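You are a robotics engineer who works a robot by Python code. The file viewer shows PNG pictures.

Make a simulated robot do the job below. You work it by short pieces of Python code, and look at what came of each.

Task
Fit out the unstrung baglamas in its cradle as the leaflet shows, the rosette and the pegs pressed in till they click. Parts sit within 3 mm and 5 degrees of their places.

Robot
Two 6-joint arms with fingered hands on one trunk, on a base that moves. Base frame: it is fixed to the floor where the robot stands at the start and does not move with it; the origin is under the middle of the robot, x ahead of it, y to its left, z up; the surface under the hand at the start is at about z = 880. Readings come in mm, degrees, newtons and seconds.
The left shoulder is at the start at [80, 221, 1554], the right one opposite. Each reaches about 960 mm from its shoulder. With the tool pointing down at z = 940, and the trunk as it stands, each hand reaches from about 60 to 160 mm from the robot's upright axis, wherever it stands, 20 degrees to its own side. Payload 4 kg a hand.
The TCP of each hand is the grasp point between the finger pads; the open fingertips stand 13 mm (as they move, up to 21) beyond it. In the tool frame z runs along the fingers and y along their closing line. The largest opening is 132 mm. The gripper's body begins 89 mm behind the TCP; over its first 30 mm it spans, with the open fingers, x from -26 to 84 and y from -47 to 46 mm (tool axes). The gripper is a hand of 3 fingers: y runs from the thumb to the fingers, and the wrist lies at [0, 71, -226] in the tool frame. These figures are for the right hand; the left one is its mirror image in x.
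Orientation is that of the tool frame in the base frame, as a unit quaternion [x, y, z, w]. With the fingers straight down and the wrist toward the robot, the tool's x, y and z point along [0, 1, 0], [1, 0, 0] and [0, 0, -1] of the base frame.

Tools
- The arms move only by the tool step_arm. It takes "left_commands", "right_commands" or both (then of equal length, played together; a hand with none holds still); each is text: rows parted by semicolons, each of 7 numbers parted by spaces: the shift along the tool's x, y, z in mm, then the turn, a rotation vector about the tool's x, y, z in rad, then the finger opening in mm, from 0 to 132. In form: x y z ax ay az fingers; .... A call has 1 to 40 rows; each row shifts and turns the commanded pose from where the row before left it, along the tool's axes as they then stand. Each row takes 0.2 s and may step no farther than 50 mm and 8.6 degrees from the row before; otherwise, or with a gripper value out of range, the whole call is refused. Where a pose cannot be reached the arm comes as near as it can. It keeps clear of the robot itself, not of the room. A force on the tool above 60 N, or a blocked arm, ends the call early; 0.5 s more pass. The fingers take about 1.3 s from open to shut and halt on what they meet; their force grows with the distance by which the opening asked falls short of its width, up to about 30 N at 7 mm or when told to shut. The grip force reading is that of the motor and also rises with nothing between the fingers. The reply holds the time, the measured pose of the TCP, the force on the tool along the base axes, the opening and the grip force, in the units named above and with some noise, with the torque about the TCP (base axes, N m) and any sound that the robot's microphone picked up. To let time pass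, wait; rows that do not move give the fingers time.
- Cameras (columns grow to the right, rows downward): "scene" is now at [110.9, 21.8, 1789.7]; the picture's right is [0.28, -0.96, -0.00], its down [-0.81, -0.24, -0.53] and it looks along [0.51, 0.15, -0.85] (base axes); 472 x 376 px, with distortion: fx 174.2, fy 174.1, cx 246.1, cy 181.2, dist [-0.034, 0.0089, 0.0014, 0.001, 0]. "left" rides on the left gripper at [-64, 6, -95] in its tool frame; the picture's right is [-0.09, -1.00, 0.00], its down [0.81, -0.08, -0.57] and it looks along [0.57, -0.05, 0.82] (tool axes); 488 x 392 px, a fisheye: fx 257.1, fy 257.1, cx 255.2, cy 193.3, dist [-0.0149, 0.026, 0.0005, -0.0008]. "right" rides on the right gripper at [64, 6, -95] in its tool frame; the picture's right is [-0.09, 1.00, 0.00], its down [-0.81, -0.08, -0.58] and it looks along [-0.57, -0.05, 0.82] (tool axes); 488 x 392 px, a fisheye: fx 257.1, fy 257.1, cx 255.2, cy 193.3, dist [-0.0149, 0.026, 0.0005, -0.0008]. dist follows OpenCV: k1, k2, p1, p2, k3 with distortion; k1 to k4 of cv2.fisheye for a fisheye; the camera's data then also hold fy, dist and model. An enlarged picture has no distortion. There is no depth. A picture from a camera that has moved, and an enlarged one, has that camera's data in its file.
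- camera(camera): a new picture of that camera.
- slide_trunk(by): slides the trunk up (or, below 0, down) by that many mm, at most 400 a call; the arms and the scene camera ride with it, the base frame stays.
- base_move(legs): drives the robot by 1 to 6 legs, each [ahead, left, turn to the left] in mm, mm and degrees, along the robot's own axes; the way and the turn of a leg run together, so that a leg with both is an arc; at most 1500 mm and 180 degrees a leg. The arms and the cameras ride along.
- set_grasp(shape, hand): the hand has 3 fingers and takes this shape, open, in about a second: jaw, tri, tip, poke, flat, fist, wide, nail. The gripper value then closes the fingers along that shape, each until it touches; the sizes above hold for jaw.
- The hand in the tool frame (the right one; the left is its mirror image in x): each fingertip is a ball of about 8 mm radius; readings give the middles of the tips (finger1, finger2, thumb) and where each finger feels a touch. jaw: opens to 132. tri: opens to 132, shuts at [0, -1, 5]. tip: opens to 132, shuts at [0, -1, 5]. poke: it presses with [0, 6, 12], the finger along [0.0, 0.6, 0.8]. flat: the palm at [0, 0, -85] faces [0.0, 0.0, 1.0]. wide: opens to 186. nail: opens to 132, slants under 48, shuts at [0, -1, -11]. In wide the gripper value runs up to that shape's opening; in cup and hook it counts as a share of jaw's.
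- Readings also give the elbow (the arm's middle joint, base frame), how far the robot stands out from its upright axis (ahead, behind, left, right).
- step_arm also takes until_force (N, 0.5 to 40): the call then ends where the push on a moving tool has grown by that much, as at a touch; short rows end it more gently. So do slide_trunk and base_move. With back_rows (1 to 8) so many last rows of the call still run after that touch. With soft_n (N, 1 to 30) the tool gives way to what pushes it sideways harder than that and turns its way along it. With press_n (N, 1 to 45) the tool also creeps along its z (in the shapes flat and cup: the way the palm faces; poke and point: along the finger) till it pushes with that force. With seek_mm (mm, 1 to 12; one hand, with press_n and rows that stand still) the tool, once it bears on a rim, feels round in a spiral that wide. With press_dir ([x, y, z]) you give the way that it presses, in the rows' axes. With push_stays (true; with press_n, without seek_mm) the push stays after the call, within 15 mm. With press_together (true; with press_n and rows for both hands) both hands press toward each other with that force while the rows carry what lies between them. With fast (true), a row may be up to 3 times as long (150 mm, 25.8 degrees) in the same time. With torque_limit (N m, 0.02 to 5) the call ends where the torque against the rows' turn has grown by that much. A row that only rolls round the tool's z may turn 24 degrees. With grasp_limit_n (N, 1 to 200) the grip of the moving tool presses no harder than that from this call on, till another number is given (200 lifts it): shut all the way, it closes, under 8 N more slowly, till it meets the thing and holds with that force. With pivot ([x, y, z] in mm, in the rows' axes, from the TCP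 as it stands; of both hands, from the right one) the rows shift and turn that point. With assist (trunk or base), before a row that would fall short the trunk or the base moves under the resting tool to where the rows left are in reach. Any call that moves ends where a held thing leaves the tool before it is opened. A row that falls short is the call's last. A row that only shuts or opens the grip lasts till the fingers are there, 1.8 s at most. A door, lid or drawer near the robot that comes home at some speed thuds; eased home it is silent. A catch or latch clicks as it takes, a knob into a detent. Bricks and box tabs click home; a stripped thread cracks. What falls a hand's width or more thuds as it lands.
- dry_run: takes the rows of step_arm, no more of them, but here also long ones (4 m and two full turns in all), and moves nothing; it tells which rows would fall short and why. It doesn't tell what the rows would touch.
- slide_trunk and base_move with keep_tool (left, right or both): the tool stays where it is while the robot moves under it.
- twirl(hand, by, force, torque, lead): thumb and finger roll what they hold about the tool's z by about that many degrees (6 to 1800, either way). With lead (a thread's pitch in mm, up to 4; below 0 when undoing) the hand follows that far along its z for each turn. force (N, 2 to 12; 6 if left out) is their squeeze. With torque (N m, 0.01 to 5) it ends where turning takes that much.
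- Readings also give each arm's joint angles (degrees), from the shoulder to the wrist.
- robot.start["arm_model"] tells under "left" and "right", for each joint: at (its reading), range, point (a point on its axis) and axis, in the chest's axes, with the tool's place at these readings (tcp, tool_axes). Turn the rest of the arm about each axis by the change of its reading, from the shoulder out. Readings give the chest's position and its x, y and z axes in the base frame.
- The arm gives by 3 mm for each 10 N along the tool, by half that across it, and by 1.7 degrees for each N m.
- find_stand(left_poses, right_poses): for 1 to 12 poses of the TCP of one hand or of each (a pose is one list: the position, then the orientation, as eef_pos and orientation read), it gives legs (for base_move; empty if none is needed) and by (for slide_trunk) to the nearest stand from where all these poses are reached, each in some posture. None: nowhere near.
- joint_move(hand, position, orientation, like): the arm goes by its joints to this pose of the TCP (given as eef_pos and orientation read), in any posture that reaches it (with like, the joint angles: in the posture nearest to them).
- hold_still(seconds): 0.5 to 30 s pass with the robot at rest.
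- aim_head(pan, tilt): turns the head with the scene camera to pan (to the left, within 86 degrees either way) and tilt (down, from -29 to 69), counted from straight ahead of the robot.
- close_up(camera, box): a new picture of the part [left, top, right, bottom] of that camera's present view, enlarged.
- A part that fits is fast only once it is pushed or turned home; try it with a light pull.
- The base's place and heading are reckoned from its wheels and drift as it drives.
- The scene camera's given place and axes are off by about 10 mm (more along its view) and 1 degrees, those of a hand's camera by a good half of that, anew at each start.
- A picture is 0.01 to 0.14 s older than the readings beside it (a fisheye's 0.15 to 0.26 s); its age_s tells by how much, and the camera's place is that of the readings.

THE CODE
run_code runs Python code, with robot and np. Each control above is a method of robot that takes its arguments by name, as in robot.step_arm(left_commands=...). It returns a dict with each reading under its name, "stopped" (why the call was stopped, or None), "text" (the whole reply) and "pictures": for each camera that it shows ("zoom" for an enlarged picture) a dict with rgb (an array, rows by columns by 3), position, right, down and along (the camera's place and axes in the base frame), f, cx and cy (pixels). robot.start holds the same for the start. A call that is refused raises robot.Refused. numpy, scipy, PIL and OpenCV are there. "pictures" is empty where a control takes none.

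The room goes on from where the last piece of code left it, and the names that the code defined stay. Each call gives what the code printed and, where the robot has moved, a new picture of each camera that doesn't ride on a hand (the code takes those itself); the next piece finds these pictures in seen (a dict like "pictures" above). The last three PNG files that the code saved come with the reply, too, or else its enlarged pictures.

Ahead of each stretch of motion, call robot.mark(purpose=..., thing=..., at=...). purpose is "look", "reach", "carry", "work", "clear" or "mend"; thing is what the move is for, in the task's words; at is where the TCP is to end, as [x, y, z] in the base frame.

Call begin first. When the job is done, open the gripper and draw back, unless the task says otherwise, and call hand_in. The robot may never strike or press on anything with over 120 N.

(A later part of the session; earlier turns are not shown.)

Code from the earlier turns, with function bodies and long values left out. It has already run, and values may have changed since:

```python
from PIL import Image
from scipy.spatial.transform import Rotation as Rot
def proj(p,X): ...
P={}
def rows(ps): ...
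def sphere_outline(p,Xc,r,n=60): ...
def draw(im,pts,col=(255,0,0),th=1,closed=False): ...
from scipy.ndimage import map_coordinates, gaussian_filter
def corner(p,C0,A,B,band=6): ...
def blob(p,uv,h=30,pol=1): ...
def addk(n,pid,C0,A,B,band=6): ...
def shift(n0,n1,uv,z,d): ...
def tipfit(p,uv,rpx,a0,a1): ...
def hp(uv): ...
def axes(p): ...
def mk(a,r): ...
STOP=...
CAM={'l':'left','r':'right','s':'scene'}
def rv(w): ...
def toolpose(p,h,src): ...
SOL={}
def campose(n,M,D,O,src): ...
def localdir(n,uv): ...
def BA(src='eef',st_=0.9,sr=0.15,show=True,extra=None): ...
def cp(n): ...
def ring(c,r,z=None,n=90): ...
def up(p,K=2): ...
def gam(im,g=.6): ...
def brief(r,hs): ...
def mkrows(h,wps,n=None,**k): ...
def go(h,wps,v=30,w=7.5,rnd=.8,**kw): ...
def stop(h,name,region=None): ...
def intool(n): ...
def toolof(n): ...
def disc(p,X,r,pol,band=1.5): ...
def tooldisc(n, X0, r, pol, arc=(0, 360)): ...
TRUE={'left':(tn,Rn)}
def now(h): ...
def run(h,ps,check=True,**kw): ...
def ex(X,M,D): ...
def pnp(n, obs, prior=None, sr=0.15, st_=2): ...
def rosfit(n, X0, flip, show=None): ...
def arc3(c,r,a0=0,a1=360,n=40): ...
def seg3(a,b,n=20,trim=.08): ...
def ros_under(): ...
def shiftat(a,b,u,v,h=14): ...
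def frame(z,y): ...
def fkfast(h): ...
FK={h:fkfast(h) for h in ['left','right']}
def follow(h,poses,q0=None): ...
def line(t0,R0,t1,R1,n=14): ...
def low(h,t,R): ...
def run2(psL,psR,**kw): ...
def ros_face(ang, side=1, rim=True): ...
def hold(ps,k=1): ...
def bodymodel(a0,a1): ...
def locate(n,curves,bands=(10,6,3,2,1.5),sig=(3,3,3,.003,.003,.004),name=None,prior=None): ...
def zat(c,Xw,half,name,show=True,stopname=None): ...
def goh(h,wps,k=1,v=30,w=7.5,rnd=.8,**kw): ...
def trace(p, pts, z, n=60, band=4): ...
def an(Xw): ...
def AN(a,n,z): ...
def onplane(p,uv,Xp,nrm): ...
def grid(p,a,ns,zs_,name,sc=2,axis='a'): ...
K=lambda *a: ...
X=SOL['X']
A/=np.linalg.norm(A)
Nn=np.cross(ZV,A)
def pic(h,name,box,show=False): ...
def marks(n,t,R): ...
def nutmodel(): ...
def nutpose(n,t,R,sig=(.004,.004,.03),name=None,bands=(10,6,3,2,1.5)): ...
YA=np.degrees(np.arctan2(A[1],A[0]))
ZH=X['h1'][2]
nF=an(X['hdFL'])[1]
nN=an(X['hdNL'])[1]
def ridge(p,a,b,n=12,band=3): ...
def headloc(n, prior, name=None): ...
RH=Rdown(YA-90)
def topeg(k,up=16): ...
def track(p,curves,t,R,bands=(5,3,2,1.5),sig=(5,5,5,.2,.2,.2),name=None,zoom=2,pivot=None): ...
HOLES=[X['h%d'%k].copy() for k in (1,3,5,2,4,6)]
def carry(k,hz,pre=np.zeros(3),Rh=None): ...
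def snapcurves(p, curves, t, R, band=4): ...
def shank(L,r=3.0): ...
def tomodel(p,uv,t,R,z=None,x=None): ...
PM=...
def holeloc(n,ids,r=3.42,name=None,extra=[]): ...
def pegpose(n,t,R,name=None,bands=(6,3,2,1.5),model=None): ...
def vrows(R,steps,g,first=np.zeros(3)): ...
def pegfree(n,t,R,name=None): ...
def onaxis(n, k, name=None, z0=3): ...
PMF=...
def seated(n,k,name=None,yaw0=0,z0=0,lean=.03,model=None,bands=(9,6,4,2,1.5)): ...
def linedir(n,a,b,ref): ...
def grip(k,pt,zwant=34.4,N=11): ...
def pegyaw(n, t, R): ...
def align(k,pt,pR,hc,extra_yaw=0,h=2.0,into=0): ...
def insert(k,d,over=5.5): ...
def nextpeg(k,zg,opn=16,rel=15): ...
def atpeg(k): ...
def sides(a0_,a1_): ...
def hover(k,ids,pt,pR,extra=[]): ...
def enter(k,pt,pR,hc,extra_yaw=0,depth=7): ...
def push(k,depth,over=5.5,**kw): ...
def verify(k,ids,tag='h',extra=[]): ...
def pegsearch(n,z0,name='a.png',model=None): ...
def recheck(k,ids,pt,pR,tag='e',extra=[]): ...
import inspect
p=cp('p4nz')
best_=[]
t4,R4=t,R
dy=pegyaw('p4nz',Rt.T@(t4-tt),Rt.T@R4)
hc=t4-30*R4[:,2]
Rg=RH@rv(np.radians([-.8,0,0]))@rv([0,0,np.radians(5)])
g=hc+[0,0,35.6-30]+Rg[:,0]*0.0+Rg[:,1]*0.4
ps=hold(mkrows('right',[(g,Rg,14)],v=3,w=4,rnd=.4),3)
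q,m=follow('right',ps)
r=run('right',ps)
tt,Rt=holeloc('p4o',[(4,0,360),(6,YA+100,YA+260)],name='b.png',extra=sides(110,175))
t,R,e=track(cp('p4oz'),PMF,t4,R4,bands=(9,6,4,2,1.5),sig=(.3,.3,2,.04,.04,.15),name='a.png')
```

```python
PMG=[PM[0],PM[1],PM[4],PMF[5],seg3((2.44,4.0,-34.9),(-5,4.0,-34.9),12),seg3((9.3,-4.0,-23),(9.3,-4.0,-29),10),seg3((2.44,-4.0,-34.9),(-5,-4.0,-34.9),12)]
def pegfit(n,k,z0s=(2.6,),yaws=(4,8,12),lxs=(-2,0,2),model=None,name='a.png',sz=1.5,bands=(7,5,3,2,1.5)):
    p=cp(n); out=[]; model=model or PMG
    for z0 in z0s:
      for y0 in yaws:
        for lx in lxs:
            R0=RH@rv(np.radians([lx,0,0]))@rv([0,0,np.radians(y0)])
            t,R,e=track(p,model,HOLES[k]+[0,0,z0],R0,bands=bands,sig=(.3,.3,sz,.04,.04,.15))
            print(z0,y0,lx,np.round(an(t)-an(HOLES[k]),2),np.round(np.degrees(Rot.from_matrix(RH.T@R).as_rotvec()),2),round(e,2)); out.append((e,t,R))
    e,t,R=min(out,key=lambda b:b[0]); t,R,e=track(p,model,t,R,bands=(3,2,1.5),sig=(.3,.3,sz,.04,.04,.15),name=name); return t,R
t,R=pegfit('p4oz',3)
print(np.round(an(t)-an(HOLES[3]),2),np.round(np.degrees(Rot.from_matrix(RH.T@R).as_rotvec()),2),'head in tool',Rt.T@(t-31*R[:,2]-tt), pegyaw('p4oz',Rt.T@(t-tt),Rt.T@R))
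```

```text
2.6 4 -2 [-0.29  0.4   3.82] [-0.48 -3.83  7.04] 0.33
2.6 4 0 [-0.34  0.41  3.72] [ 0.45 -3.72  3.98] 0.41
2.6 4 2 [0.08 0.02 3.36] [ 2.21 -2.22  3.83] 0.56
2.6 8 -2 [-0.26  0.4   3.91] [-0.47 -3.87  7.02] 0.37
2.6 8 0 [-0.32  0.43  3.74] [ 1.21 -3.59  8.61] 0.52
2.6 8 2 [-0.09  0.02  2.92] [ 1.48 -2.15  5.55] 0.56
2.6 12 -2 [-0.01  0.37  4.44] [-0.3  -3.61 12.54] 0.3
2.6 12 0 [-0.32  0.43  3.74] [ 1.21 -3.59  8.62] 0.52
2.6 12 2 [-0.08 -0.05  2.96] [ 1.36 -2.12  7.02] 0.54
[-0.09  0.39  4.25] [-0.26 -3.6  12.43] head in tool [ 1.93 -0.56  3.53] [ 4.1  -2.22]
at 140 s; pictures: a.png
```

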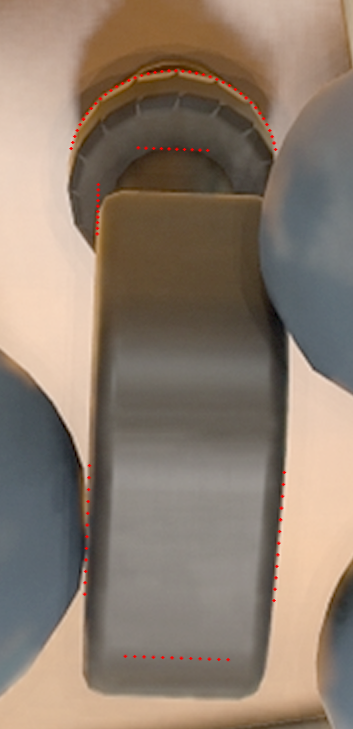

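```python
p=cp('p4oz'); out=[]
for y0 in (6,9,12):
    for lx in (-3,-1.5,0):
        R0=RH@rv(np.radians([lx,1.5,0]))@rv([0,0,np.radians(y0)])
        t,R,e=track(p,PMG,HOLES[3]+[0,0,3]-.3*A,R0,bands=(7,5,3,2,1.5),sig=(.3,.3,1.5,.04,.04,.15))
        print(y0,lx,np.round(an(t)-an(HOLES[3]),2),np.round(np.degrees(Rot.from_matrix(RH.T@R).as_rotvec()),2),round(e,2)); out.append((e,t,R))
e,t,R=min(out,key=lambda b:b[0]); t,R,e=track(p,PMG,t,R,bands=(3,2,1.5),sig=(.3,.3,1.5,.04,.04,.15),name='a.png')
print(np.round(an(t)-an(HOLES[3]),2),np.round(np.degrees(Rot.from_matrix(RH.T@R).as_rotvec()),2),'head in tool',Rt.T@(t-31*R[:,2]-tt), pegyaw('p4oz',Rt.T@(t-tt),Rt.T@R))
q=up(P['p4oz'],2); Image.fromarray(gam(q['rgb'],.5)).save('b.png')
```

```text
6 -3 [-0.25  0.38  3.54] [-1.17  1.07  9.05] 0.47
6 -1.5 [-0.37  0.42  3.24] [-0.74  1.34 12.08] 0.22
6 0 [-0.31  0.43  3.37] [0.52 1.36 8.61] 0.45
9 -3 [-0.41  0.38  3.17] [-2.01  1.22 11.51] 0.26
9 -1.5 [-0.37  0.42  3.24] [-0.74  1.34 12.08] 0.22
9 0 [-0.31  0.43  3.37] [0.52 1.36 8.62] 0.45
12 -3 [-0.41  0.38  3.17] [-2.    1.23 11.52] 0.26
12 -1.5 [-0.37  0.42  3.24] [-0.74  1.34 12.08] 0.22
12 0 [-0.35  0.44  3.26] [ 0.58  1.46 10.55] 0.34
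[-0.37  0.42  3.23] [-0.73  1.34 12.09] head in tool [-1.01 -0.89  4.5 ] [0.4  0.73]
at 140 s; pictures: a.png, b.png
```

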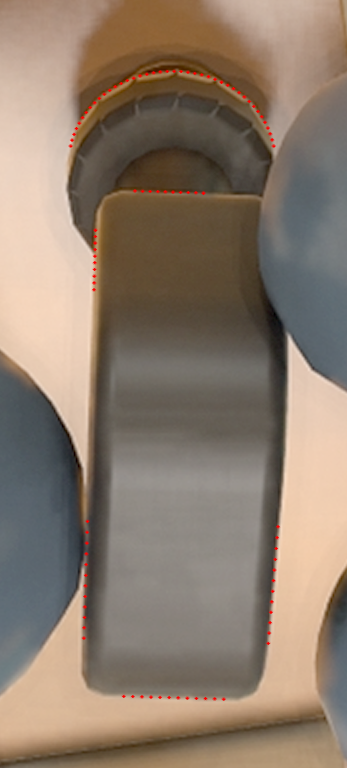

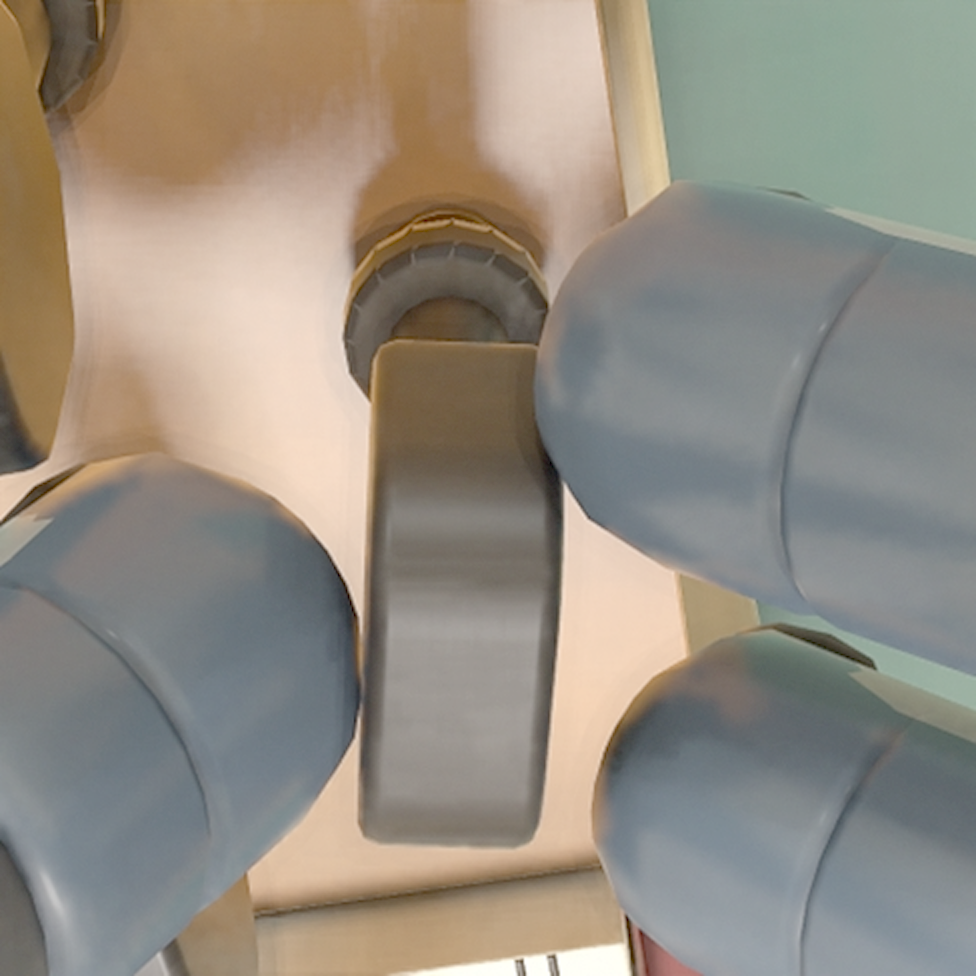

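```python
r=run('right','-1.35 -0.1 0 0 0 0 14; 0 0 0 0 0 0 0',grasp_limit_n=7.5)
print(r['right_gripper_width'],r['right_fingertips'],r.get('right_touch'))
pic('right','p4p',[150,30,370,240]); pic('right','p4pz',[220,130,310,220])
tt,Rt=holeloc('p4p',[(4,0,360),(6,YA+100,YA+260)],extra=sides(110,175)[1:]); SOL['D']['p4pz']=SOL['D']['p4p']; TRUE['right']=(tt,Rt); print(an(tt),np.degrees(Rot.from_matrix(RH.T@Rt).as_rotvec()))
q=up(P['p4pz'],2); Image.fromarray(gam(q['rgb'],.5)).save('b.png')
PMH=[PM[0],PM[1],PM[4],seg3((9.3,-4.0,-23),(9.3,-4.0,-28),10),seg3((2.44,4.0,-34.9),(-3,4.0,-34.9),12)]
def pegfit(n,k,z0=3,yaws=(0,4,8,12),lxs=(-1.5,0,1.5),ly=1,model=None,name='a.png',sz=1.5,bands=(7,5,3,2,1.5),verbose=True):
    p=cp(n); out=[]; model=model or PMH
    for y0 in yaws:
        for lx in lxs:
            R0=RH@rv(np.radians([lx,ly,0]))@rv([0,0,np.radians(y0)])
            t,R,e=track(p,model,HOLES[k]+[0,0,z0],R0,bands=bands,sig=(.3,.3,sz,.04,.04,.15))
            if verbose: print(y0,lx,np.round(an(t)-an(HOLES[k]),2),np.round(np.degrees(Rot.from_matrix(RH.T@R).as_rotvec()),2),round(e,2))
            out.append((e,t,R))
    e,t,R=min(out,key=lambda b:b[0]); t,R,e=track(p,model,t,R,bands=(3,2,1.5),sig=(.3,.3,sz,.04,.04,.15),name=name); tt,Rt=toolof(n)
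    print('PEG',np.round(an(t)-an(HOLES[k]),2),np.round(np.degrees(Rot.from_matrix(RH.T@R).as_rotvec()),2),'head in tool',Rt.T@(t-31*R[:,2]-tt),'edges',pegyaw(n,Rt.T@(t-tt),Rt.T@R)); return t,R
t,R=pegfit('p4pz',3)
```

```text
t 140.9 stopped: None
right [735.9, -13.3, 1002.3] F [0.9, -0.6, 0.0] T [0.0, 0.01, 0.02] w 6.9 grip 7.5 q [14.9, 12.8, 0.0, 89.2, 6.8, -63.1, 169.7]
  | right_touch: [[9.8, 5.2, 5.0], [-9.7, 3.7, 4.8], [-1.0, -3.9, 4.2]]
expected [ 736.85  -14.57 1000.64] -163.66
6.9 [[11.7, 12.4, 4.4], [-11.8, 9.4, 4.9], [-0.6, -11.3, 2.9]] [[9.8, 5.2, 5.0], [-9.7, 3.7, 4.8], [-1.0, -3.9, 4.2]]
locate p4p [ 736.7   -14.22 1000.69] yaw -163.45 d [ 0.8  -0.92 -1.61] [ 0.02 -0.    0.1 ] res 0.21
[ 102.53   -9.8  1000.69] [-0.77 -0.16  4.8 ]
0 -1.5 [-0.44 -0.05  3.37] [-1.09  1.7   9.86] 0.26
0 0 [-0.05 -0.08  4.31] [-0.43  1.15  0.92] 0.41
0 1.5 [-0.12 -0.07  4.1 ] [0.31 1.43 5.54] 0.37
4 -1.5 [ 0.11 -0.12  4.72] [-1.18  0.72  9.15] 0.36
4 0 [-0.17 -0.07  3.98] [0.12 1.5  7.  ] 0.4
4 1.5 [-0.34 -0.04  3.59] [0.08 1.7  9.24] 0.37
8 -1.5 [ 0.04 -0.11  4.54] [-1.17  0.85 10.42] 0.32
8 0 [-0.32 -0.06  3.61] [ 0.07  1.68 10.51] 0.24
8 1.5 [ 0.03 -0.11  4.46] [ 0.03  1.06 10.87] 0.36
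12 -1.5 [-0.46 -0.05  3.33] [-1.11  1.73 11.53] 0.22
12 0 [ 0.03 -0.11  4.47] [ 0.03  1.06 10.88] 0.36
12 1.5 [-0.05 -0.08  4.4 ] [ 0.2  -0.06 11.44] 0.35
PEG [-0.56 -0.03  3.13] [-1.08  1.84 11.99] head in tool [ 0.3  -0.57  4.66] edges [0.18 0.04]
at 141 s; pictures: scene, b.png, a.png
```

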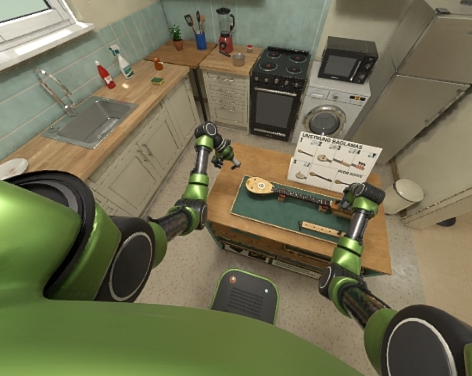

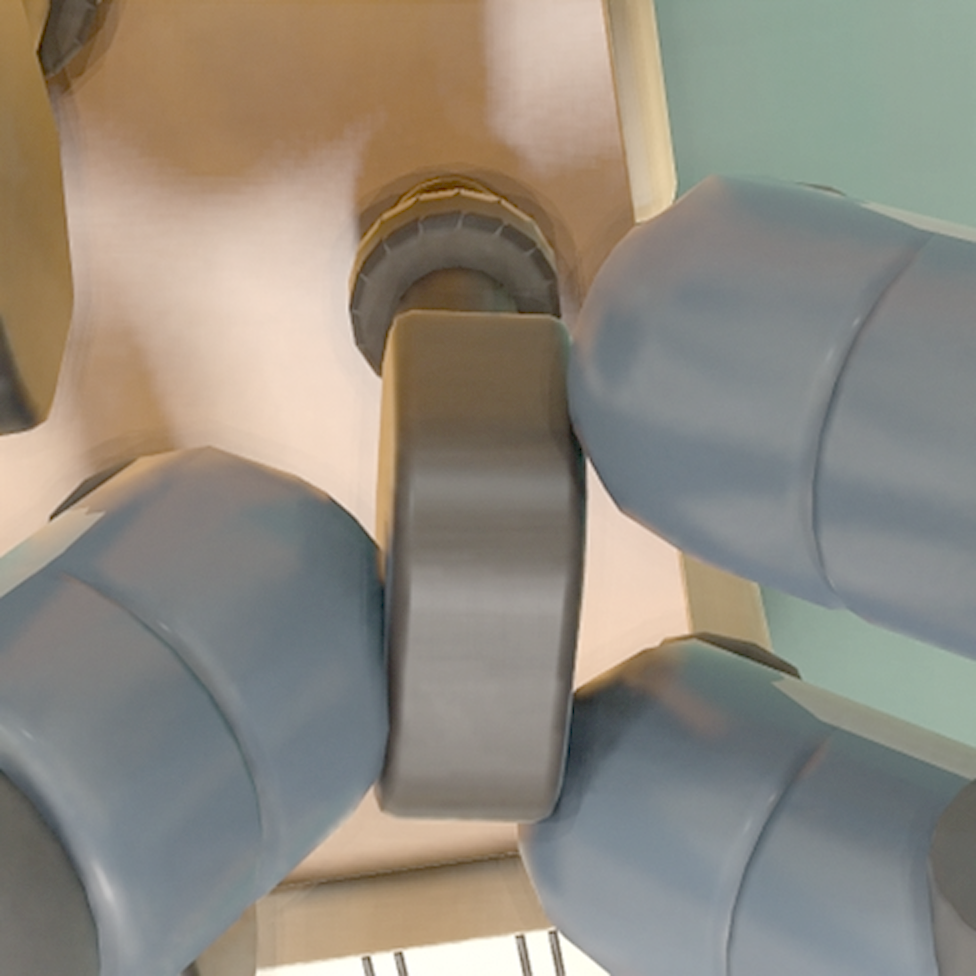

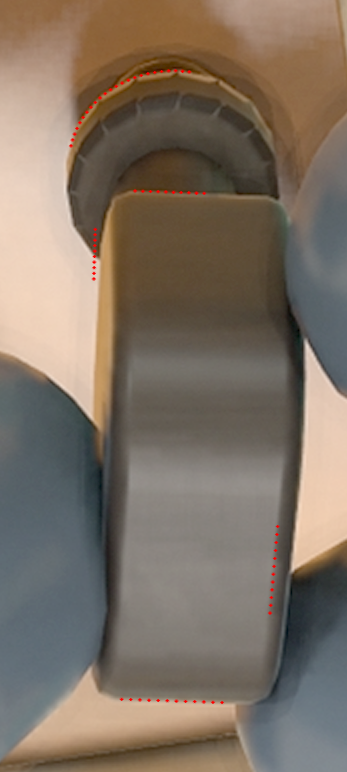

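```python
robot.mark(purpose='mend',thing='peg 4: turn its head in line with the neck',at=(HOLES[3]+[0,0,38.7]).tolist())
r=run('right','0.4 0 0 0 0 -0.06 0; 0.5 0 0 0 0 -0.09 0; 0.4 0 0 0 0 -0.06 0; 0 0 0 0 0 0 0; 0 0 0 0 0 0 0; 0 0 0 0 0 0 0')
print(r['right_gripper_width'],r['right_fingertips'],r.get('right_touch'))
pic('right','p4q',[150,30,370,240]); pic('right','p4qz',[220,130,310,220])
tt,Rt=holeloc('p4q',[(4,0,360),(6,YA+100,YA+260)],extra=sides(110,175)[1:]); SOL['D']['p4qz']=SOL['D']['p4q']; TRUE['right']=(tt,Rt); print(an(tt),np.degrees(Rot.from_matrix(RH.T@Rt).as_rotvec()))
q=up(P['p4qz'],2); Image.fromarray(gam(q['rgb'],.5)).save('b.png')
t,R=pegfit('p4qz',3,yaws=(-2,2,6,10),lxs=(-1,1),ly=.5)
```

```text
t 142.4 stopped: None
right [735.5, -16.4, 1001.8] F [-0.6, -0.2, 0.7] T [0.01, 0.03, -0.01] w 6.0 grip 5.5 q [16.8, 13.2, 0.0, 88.6, 16.1, -65.4, 155.0]
  | left_mean force: [0.12, 0.05, -0.08]
  | right_mean force: [0.28, 0.58, 0.26]
  | right_touch: [[9.8, 6.7, 5.4], [-10.5, 2.4, 5.1], [-1.1, -3.8, 4.4]]
expected [ 737.16  -15.44 1000.69] -151.42
6.0 [[12.2, 13.2, 5.2], [-12.4, 7.7, 4.9], [-0.3, -11.9, 3.7]] [[9.8, 6.7, 5.4], [-10.5, 2.4, 5.1], [-1.1, -3.8, 4.4]]
locate p4q [ 737.08  -15.2  1000.37] yaw -151.99 d [ 1.58  1.2  -1.43] [ 0.03 -0.03 -0.19] res 0.31
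[ 103.57   -9.81 1000.37] [-0.53 -0.11 -6.66]
-2 -1 [-0.05  0.28  3.49] [-0.61  0.69 -0.05] 0.34
-2 1 [-0.03  0.29  3.51] [ 0.64  0.71 -0.33] 0.39
2 -1 [-0.13  0.26  3.29] [-0.53  0.84  2.7 ] 0.17
2 1 [-0.13  0.29  3.27] [0.83 0.91 4.11] 0.15
6 -1 [-0.13  0.26  3.29] [-0.52  0.84  2.7 ] 0.17
6 1 [-0.13  0.29  3.27] [0.83 0.91 4.11] 0.15
10 -1 [-0.19  0.27  3.16] [-0.31  0.96  6.97] 0.44
10 1 [-0.13  0.3   3.27] [0.83 0.91 4.11] 0.15
PEG [-0.14  0.31  3.26] [0.85 0.9  4.13] head in tool [0.1  0.28 4.2 ] edges [-0.3  -1.15]
at 142 s; pictures: scene, b.png, a.png
```

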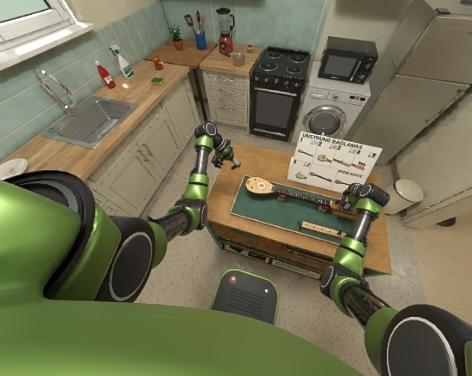

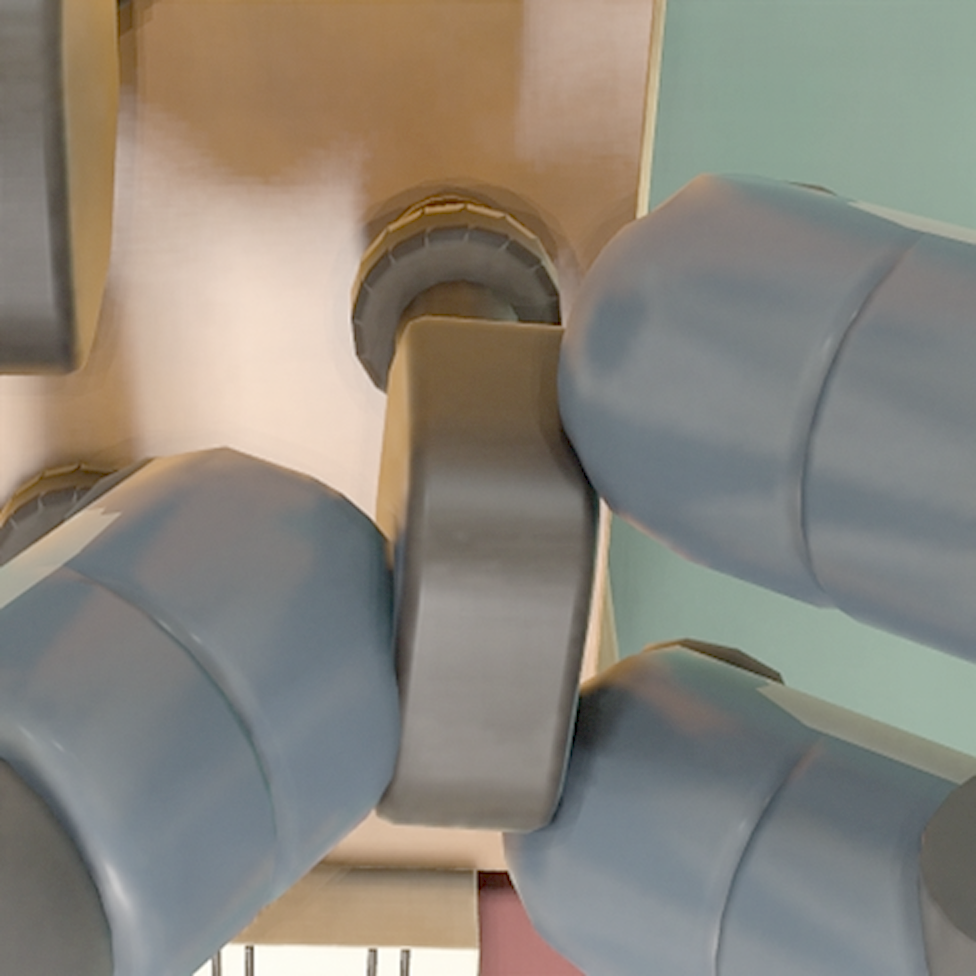

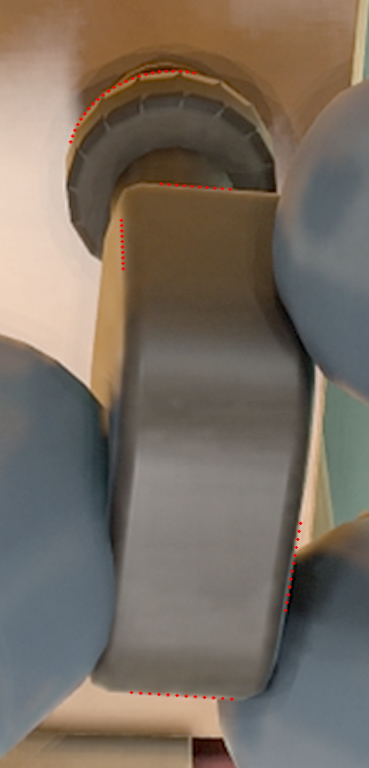

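```python
r=run('right','0.2 0 0 0 0 -0.04 0; 0 0 0 0 0 -0.035 0; 0 0 0 0 0 0 0; 0 0 0 0 0 0 18')
print(r['right_gripper_width'],r['right_fingertips'],r.get('right_touch'))
pic('right','p4r',[150,30,370,240]); pic('right','p4rz',[220,130,310,220])
tt,Rt=holeloc('p4r',[(4,0,360),(6,YA+100,YA+260)],extra=sides(110,175)[1:]); SOL['D']['p4rz']=SOL['D']['p4r']; TRUE['right']=(tt,Rt); print(an(tt),np.degrees(Rot.from_matrix(RH.T@Rt).as_rotvec()))
q=up(P['p4rz'],2); Image.fromarray(gam(q['rgb'],.5)).save('b.png')
t,R=pegfit('p4rz',3,yaws=(-4,0,4),lxs=(-1,1),ly=.5,model=PMF)
```

```text
t 144.1 stopped: None
right [734.7, -14.9, 1002.9] F [-1.1, -1.6, 0.8] T [0.01, 0.01, 0.0] w 20.0 grip 0.0 q [17.4, 13.7, 0.0, 88.0, 19.1, -66.9, 149.9]
  | left_mean force: [-0.02, -0.31, -0.14]
  | right_mean force: [0.17, -0.59, 0.29]
  | right_touch: [-, -, [-7.8, -21.9, 7.4]]
expected [ 737.17  -15.38 1000.37] -147.69
20.0 [[12.0, 17.2, 5.1], [-11.9, 16.9, 4.9], [-0.6, -18.1, 2.5]] [None, None, [-7.8, -21.9, 7.4]]
locate p4r [735.42 -14.11 999.71] yaw -147.39 d [ 0.72  0.79 -3.19] [0.05 0.01 0.02] res 0.16
[101.95 -10.96 999.71] [ -0.59  -0.1  -11.26]
-4 -1 [-1.49  0.4   0.27] [-0.28  1.   -2.15] 0.64
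-4 1 [-1.12  0.22  2.96] [ 0.86 -2.09 -5.68] 0.49
0 -1 [-0.88  0.68  2.62] [-0.09 -1.59 -0.32] 0.52
0 1 [-0.78  0.25  3.99] [ 1.38 -3.08 -1.22] 0.38
4 -1 [-0.74  0.49  2.97] [-0.41 -1.86  2.03] 0.47
4 1 [-0.66  0.51  3.14] [ 0.96 -1.9   2.84] 0.58
PEG [-0.82  0.2   4.02] [ 1.38 -3.17 -1.45] head in tool [3.33 0.17 2.83] edges [-3.43 -0.5 ]
at 144 s; pictures: scene, b.png, a.png
```

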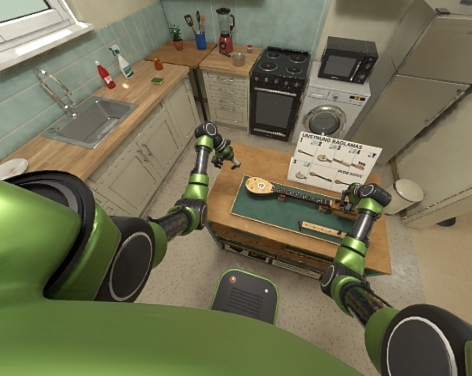

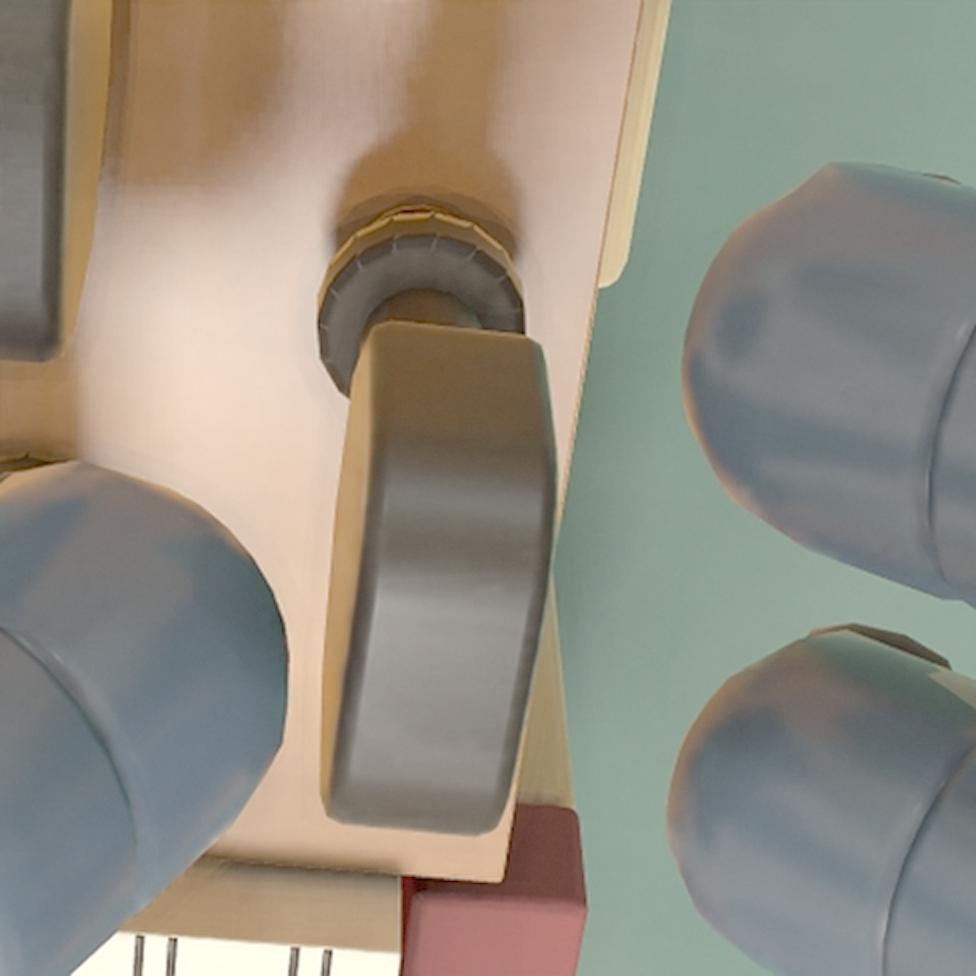

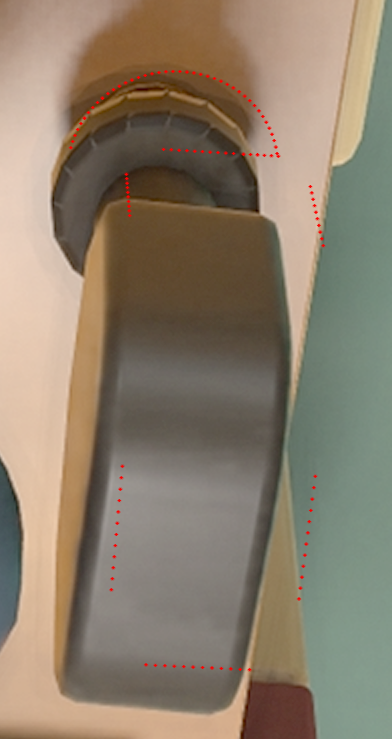

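```python
pic('right','p4s',[150,30,370,240]); pic('right','p4sz',[220,130,310,220])
tt,Rt=holeloc('p4s',[(4,0,360),(6,YA+100,YA+260)],name='b.png',extra=sides(110,175)[1:]+[seg3(AN(62.14,-5,ZH),AN(62.14,-1,ZH),8)]); SOL['D']['p4sz']=SOL['D']['p4s']; TRUE['right']=(tt,Rt); print(an(tt),np.degrees(Rot.from_matrix(RH.T@Rt).as_rotvec()))
t,R=pegfit('p4sz',3,yaws=(-4,0,4),lxs=(-1,1),ly=.5,model=PMF)
```

```text
locate p4s [ 735.56  -14.17 1000.76] yaw -147.33 d [ 0.86  0.73 -2.14] [0.04 0.01 0.08] res 0.15
[ 102.06  -10.84 1000.76] [ -0.6   -0.09 -11.32]
-4 -1 [-0.01  0.26  1.57] [-0.81  2.77 -3.07] 0.51
-4 1 [-0.6   0.54  3.42] [ 1.15 -0.53 -5.14] 0.45
0 -1 [-0.33  0.71  2.97] [-0.11  0.11 -0.51] 0.59
0 1 [0.1  0.12 2.84] [1.28 1.32 0.29] 0.54
4 -1 [ 0.04 -0.39  3.31] [-1.83  0.35  3.28] 0.58
4 1 [0.43 0.78 6.19] [ 0.96 -3.03  4.79] 0.56
PEG [-0.68  0.64  3.6 ] [ 1.34 -0.93 -5.1 ] head in tool [ 2.27 -0.41  4.25] edges [ 1.5  -0.28]
at 144 s; pictures: b.png, a.png
```

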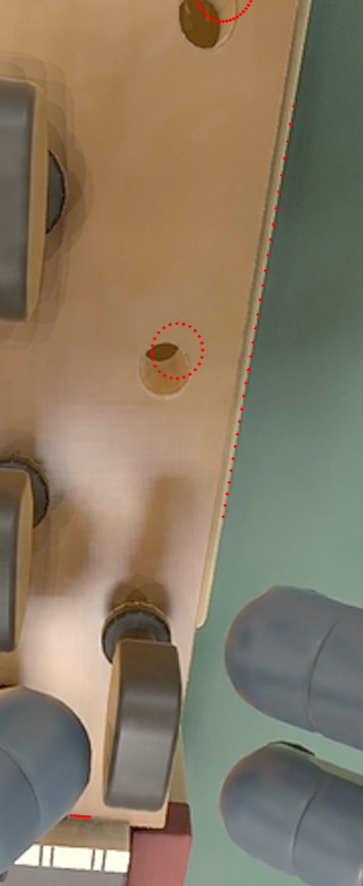

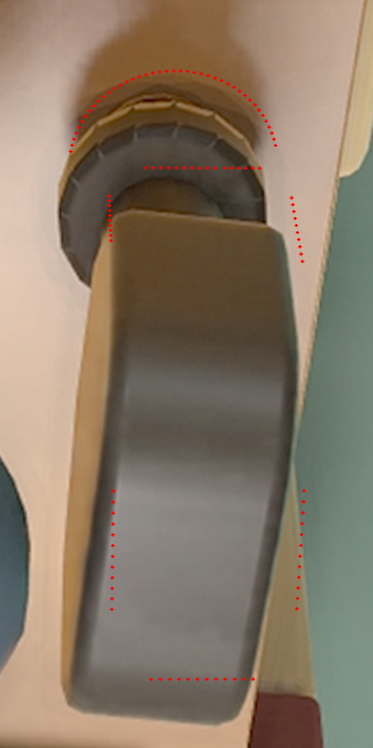

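```python
def hloc(n,ids,extra=[],name=None,z=None,guess=None):
    h=CAM[STOP[n][0]]; te,Re=toolpose(P[n],h,'eef'); t0=te+[0,0,-1.7] if guess is None else np.array(guess)
    cs=[arc3(X['h%d'%k],3.42,a0_,a1_,24) for k,a0_,a1_ in ids]+extra
    p=intool(n); Xm=np.vstack([c[0] for c in cs]); Tm=np.vstack([c[1] for c in cs]); cw=np.concatenate([np.full(len(c[0]),1/len(c[0])) for c in cs])
    G=gaussian_filter(np.sqrt(p['rgb'].astype(np.float32)),(1.,1.,0)); gy,gx=np.gradient(G,axis=(0,1))
    g=np.array([(x,y,zz) for x in np.arange(-3.5,3.6,.25) for y in np.arange(-3.5,3.6,.25) for zz in (-1,0,1)]); Y=(Xm[None]-(t0+g)[:,None])@Re
    uv=proj(p,Y); Y0=(Xm-t0)@Re; tg=proj(p,Y0+.01*Tm@Re)-proj(p,Y0); tg/=np.linalg.norm(tg,axis=1)[:,None]
    iu=np.clip(np.round(uv[...,0]).astype(int),0,G.shape[1]-1); iv=np.clip(np.round(uv[...,1]).astype(int),0,G.shape[0]-1)
    m=np.linalg.norm(-gx[iv,iu]*tg[None,:,1,None]+gy[iv,iu]*tg[None,:,0,None],axis=2); sc=np.sqrt(m)@cw; t1=t0+g[sc.argmax()]
    tt,Rt=locate(n,cs,bands=(3,2,1.5),sig=(1,1,1,.004,.004,.005),name=name,prior=(t1,Re))
    if z: SOL['D'][z]=SOL['D'][n]
    TRUE[h]=(tt,Rt); print('an',an(tt),np.degrees(Rot.from_matrix(RH.T@Rt).as_rotvec())); return tt,Rt
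tt,Rt=hloc('p4s',[(4,0,360),(6,YA+100,YA+260)],name='b.png',extra=sides(110,175)[1:]+[seg3(AN(62.14,-19,ZH),AN(62.14,-16,ZH),8)],z='p4sz')
t,R=pegfit('p4sz',3,yaws=(-4,0,4),lxs=(-1,1),ly=.5,model=PMF)
```

```text
locate p4s [ 735.27  -17.16 1002.1 ] yaw -147.31 d [ 0.57 -2.26 -0.8 ] [0.25 0.12 0.1 ] res 0.25
an [ 104.74  -12.2  1002.1 ] [ -0.61  -0.33 -11.34]
-4 -1 [-0.04 -0.38  4.51] [-1.14  0.26 -4.04] 0.39
-4 1 [-0.05 -0.34  4.51] [0.31 0.24 1.14] 0.22
0 -1 [ 0.31 -0.3   5.55] [-0.88 -2.99  1.46] 0.39
0 1 [-0.05 -0.34  4.51] [0.31 0.24 1.14] 0.22
4 -1 [ 0.01 -0.35  4.64] [-0.64  0.14  3.53] 0.39
4 1 [-0.05 -0.34  4.51] [0.31 0.24 1.14] 0.22
PEG [-0.05 -0.34  4.51] [0.31 0.23 1.14] head in tool [-0.19 -1.84  4.65] edges [-0.29  0.05]
at 144 s; pictures: b.png, a.png
```

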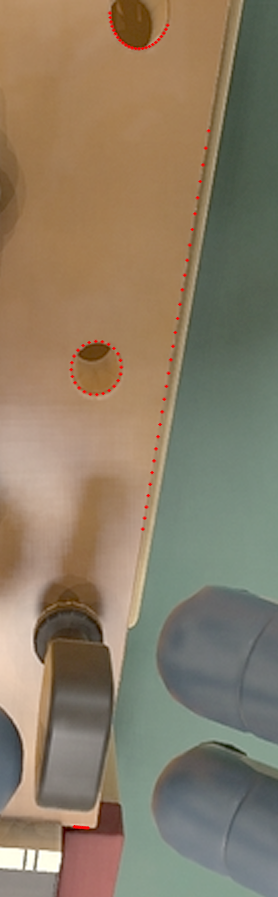

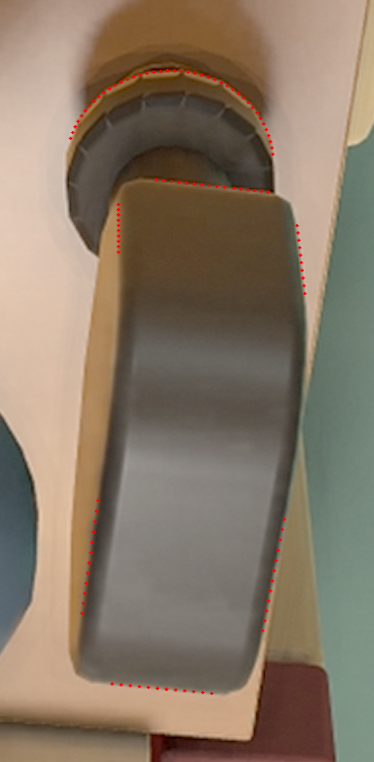

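```python
for n,uv,c in [('p4oz',(152,453),(0.3,-13.9,3.8)),('p4rz',(80,462),(-0.6,-18.1,2.5)),('p4pz',(208,446),(-0.6,-11.3,2.9))]:
    p=intool(n)
    for x in (0,3,5): print(n,x,onplane(p,hp(uv),np.array([c[0]+x,0,0.]),np.array([1.,0,0]))-np.array(c))
p=intool('p4oz'); q=up(p,2); im=gam(q['rgb'],.5).copy()
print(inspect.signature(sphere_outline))
for c,r_ in [((0.3,-13.9,3.8),9),((12.2,10.9,4.1),8),((-11.5,12.8,5.7),8)]:
    c=np.array(c); d=c-p['position']; d/=np.linalg.norm(d); u=np.cross(d,[0,1,0]); u/=np.linalg.norm(u); v=np.cross(d,u); th=np.linspace(0,2*np.pi,60)
    draw(im,proj(q,c+r_*(np.outer(np.cos(th),u)+np.outer(np.sin(th),v))))
    draw(im,proj(q,np.array([c,c+[0,0,r_]])),(0,255,0))
Image.fromarray(im).save('a.png')
```

```text
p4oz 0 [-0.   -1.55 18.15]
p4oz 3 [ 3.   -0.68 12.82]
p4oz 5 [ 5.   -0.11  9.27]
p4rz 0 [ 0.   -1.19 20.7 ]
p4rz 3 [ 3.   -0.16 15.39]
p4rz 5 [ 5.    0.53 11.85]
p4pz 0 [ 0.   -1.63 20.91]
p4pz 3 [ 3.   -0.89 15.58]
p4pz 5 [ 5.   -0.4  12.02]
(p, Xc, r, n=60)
at 144 s; pictures: a.png
```

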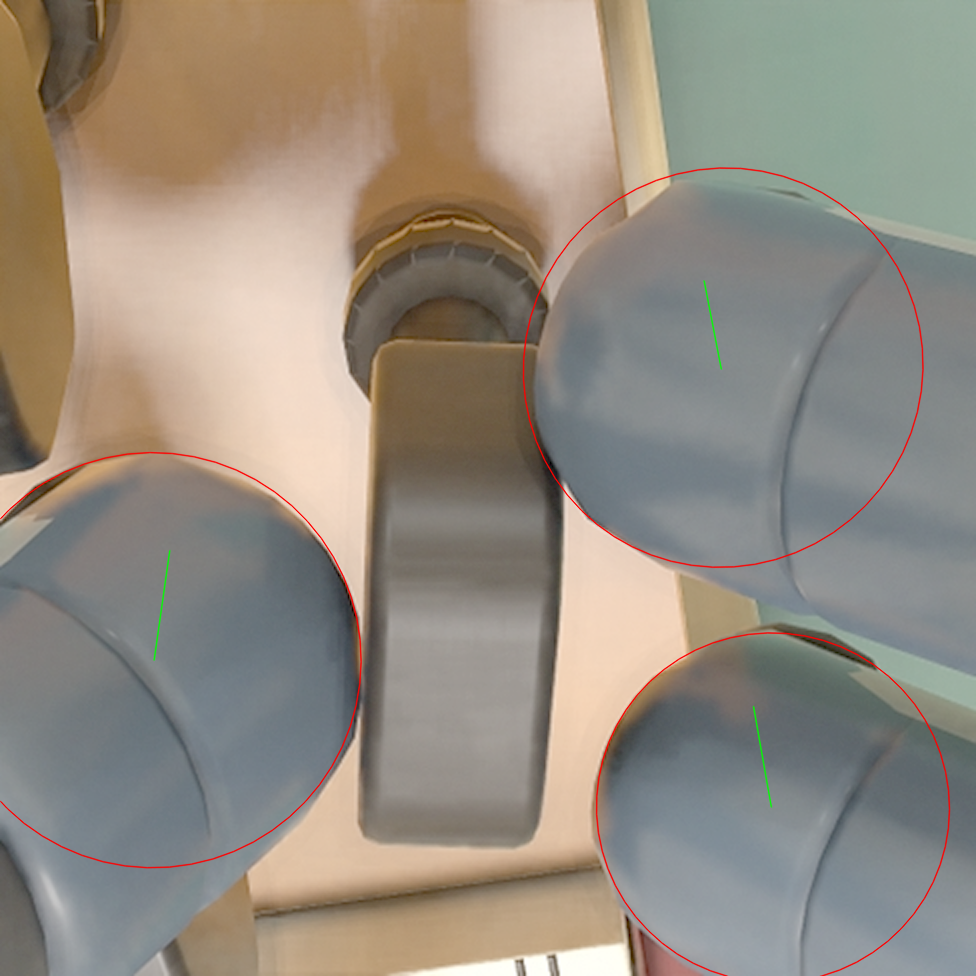

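```python
tt,Rt=TRUE['right']; Rp=RH@rv([0,0,np.radians(-11)])
top4=t-36*R[:,2]; th=np.array([0,-18.5,4.])
g=top4+[0,0,9+3]-Rp@th
robot.mark(purpose='work',thing='peg 4: press it home with the thumb till it clicks',at=(g-[0,0,7]).tolist())
ps=hold(mkrows('right',[(tt+[0,0,12.5]-1.5*Nn,Rp,18,6),(g+[0,0,.5]+6*Nn,Rp,18,6),(g,Rp,18,5)],w=4,rnd=.4),3)
for p_,R_,_ in ps: print(np.round(an(p_+R_@th),1),end=' ')
print('\npeg top',an(top4))
r=run('right',ps,grasp_limit_n=200)
print(r['right_gripper_width'],r['right_fingertips'],r.get('right_touch'))
pic('right','p4t',[130,60,350,270],show=True)
tt,Rt=hloc('p4t',[(4,0,360),(6,0,360)],name='b.png',extra=sides(110,175)[1:])
print('thumb',an(tt+Rt@np.array(r['right_fingertips'][2])))
```

```text
[101.1   5.9 997.9] [101.1   5.7 999.3] [ 101.2    5.1 1004.5] [ 101.4    4.  1009.8] [ 102.7   -0.2 1012.8] [ 104.    -5.  1014.6] [ 104.1   -9.4 1014.5] [ 104.1  -10.5 1014.4] [ 104.1  -10.5 1014.4] [ 104.1  -10.5 1014.4] [ 104.1  -10.5 1014.4] 
peg top [ 104.15  -10.51 1002.43]
t 146.2 stopped: None
right [720.9, -24.2, 1018.8] F [0.3, -0.9, 0.1] T [0.02, -0.01, -0.02] w 18.9 grip 0.1 q [18.3, 11.2, 0.0, 93.9, 18.9, -69.8, 150.4]
  | left_mean force: [-0.31, -0.06, 0.02]
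  | right_mean force: [0.0, 0.42, -0.21]
expected [ 721.    -25.9  1018.42] -147.65
18.9 [[12.0, 17.2, 5.1], [-11.9, 16.9, 4.9], [-0.7, -18.4, 4.3]] None
locate p4t [ 720.57  -25.93 1018.25] yaw -147.62 d [-0.33 -1.73 -0.55] [-0.    0.    0.14] res 0.15
an [ 107.55  -29.08 1018.25] [ -0.24   0.3  -11.03]
thumb [ 103.37  -11.17 1013.86]
at 146 s; pictures: scene, p4t.png, b.png
```

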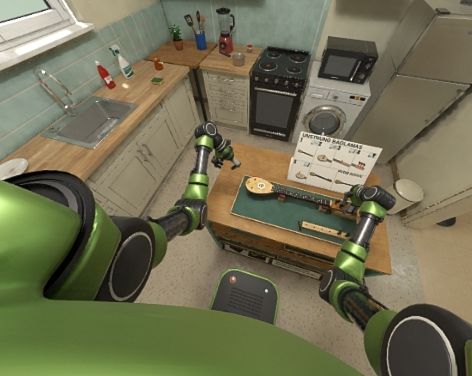

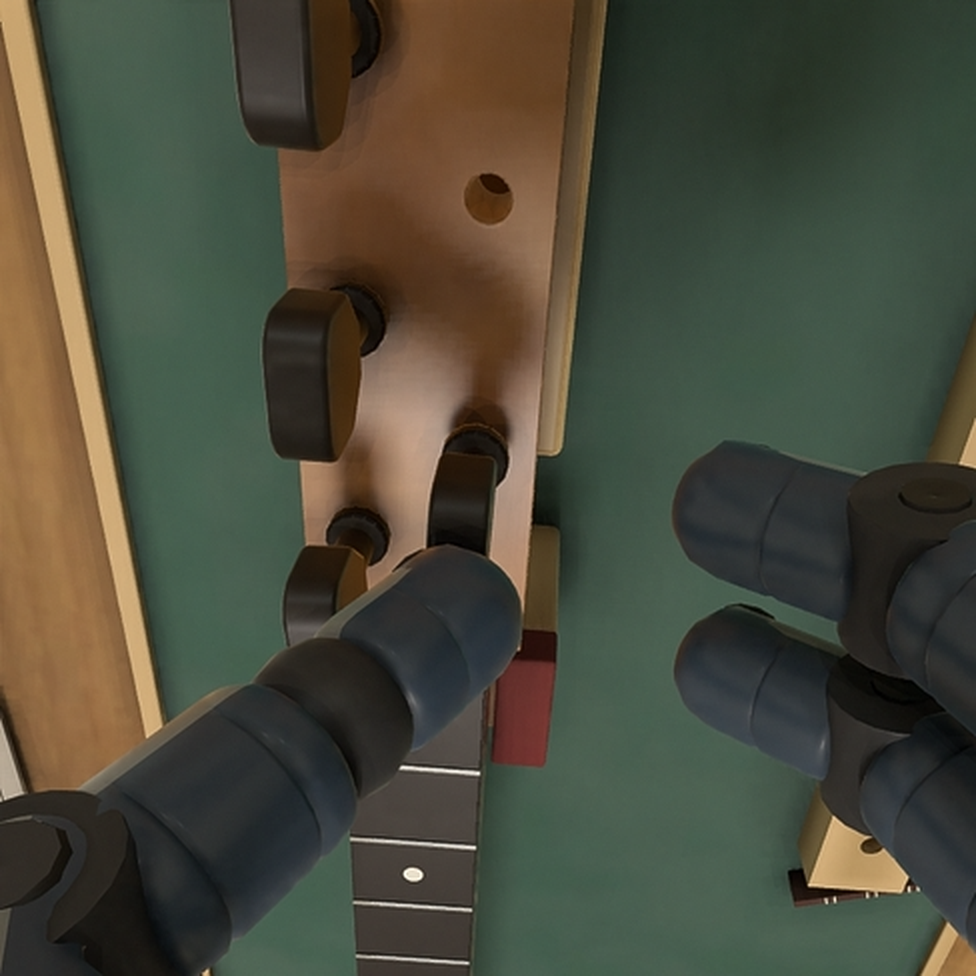

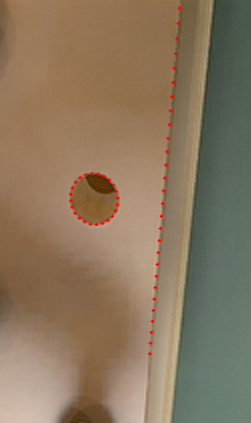

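```python
r=run('right',vrows(Rt,[1.5,2,2,2,2,2,2,2,1.5,-3,-3],18,0.8*A+1.7*Nn),until_force=17,back_rows=2)
print(r['text'][:400]); print(r['right_gripper_width'],r['right_fingertips'],r.get('right_touch'))
pic('right','p4u',[130,60,350,270],show=True)
```

```text
t 148.9 stopped: None
right [722.2, -23.2, 1012.6] F [-1.5, 0.0, 11.6] T [0.11, -0.13, 0.02] w 17.5 grip 0.0 q [18.3, 11.4, 0.0, 92.3, 19.4, -68.0, 149.8]
  | right_touch: [-, -, [-2.0, -19.2, 14.6]]
  | heard: snap
expected [ 722.45  -26.03 1007.25] -147.62
time_s: 148.9
left_eef_pos: [510.4, 554.0, 1069.7]
left_orientation: [-0.183, 0.983, -0.001, 0.004]
left_ft_force: [0.5, 0.1, -0.7]
left_ft_torque: [-0.02, 0.0, 0.01]
left_gripper_width: 48.5
left_grip_force: 0.1
left_shape: nail
left_fingertips: [[-12.0, 32.0, -9.6], [11.5, 32.3, -9.7], [0.1, -33.2, -11.1]]
left_joint angles: [12.4, 25.2, 0.0, 82.1, 42.5, -111.3, 91.2]
left_elbow: [201.6, 429.6, 
17.5 [[12.0, 17.2, 5.1], [-11.9, 16.9, 4.9], [-0.7, -18.4, 4.3]] [None, None, [-2.0, -19.2, 14.6]]
at 149 s; pictures: scene, p4u.png
```

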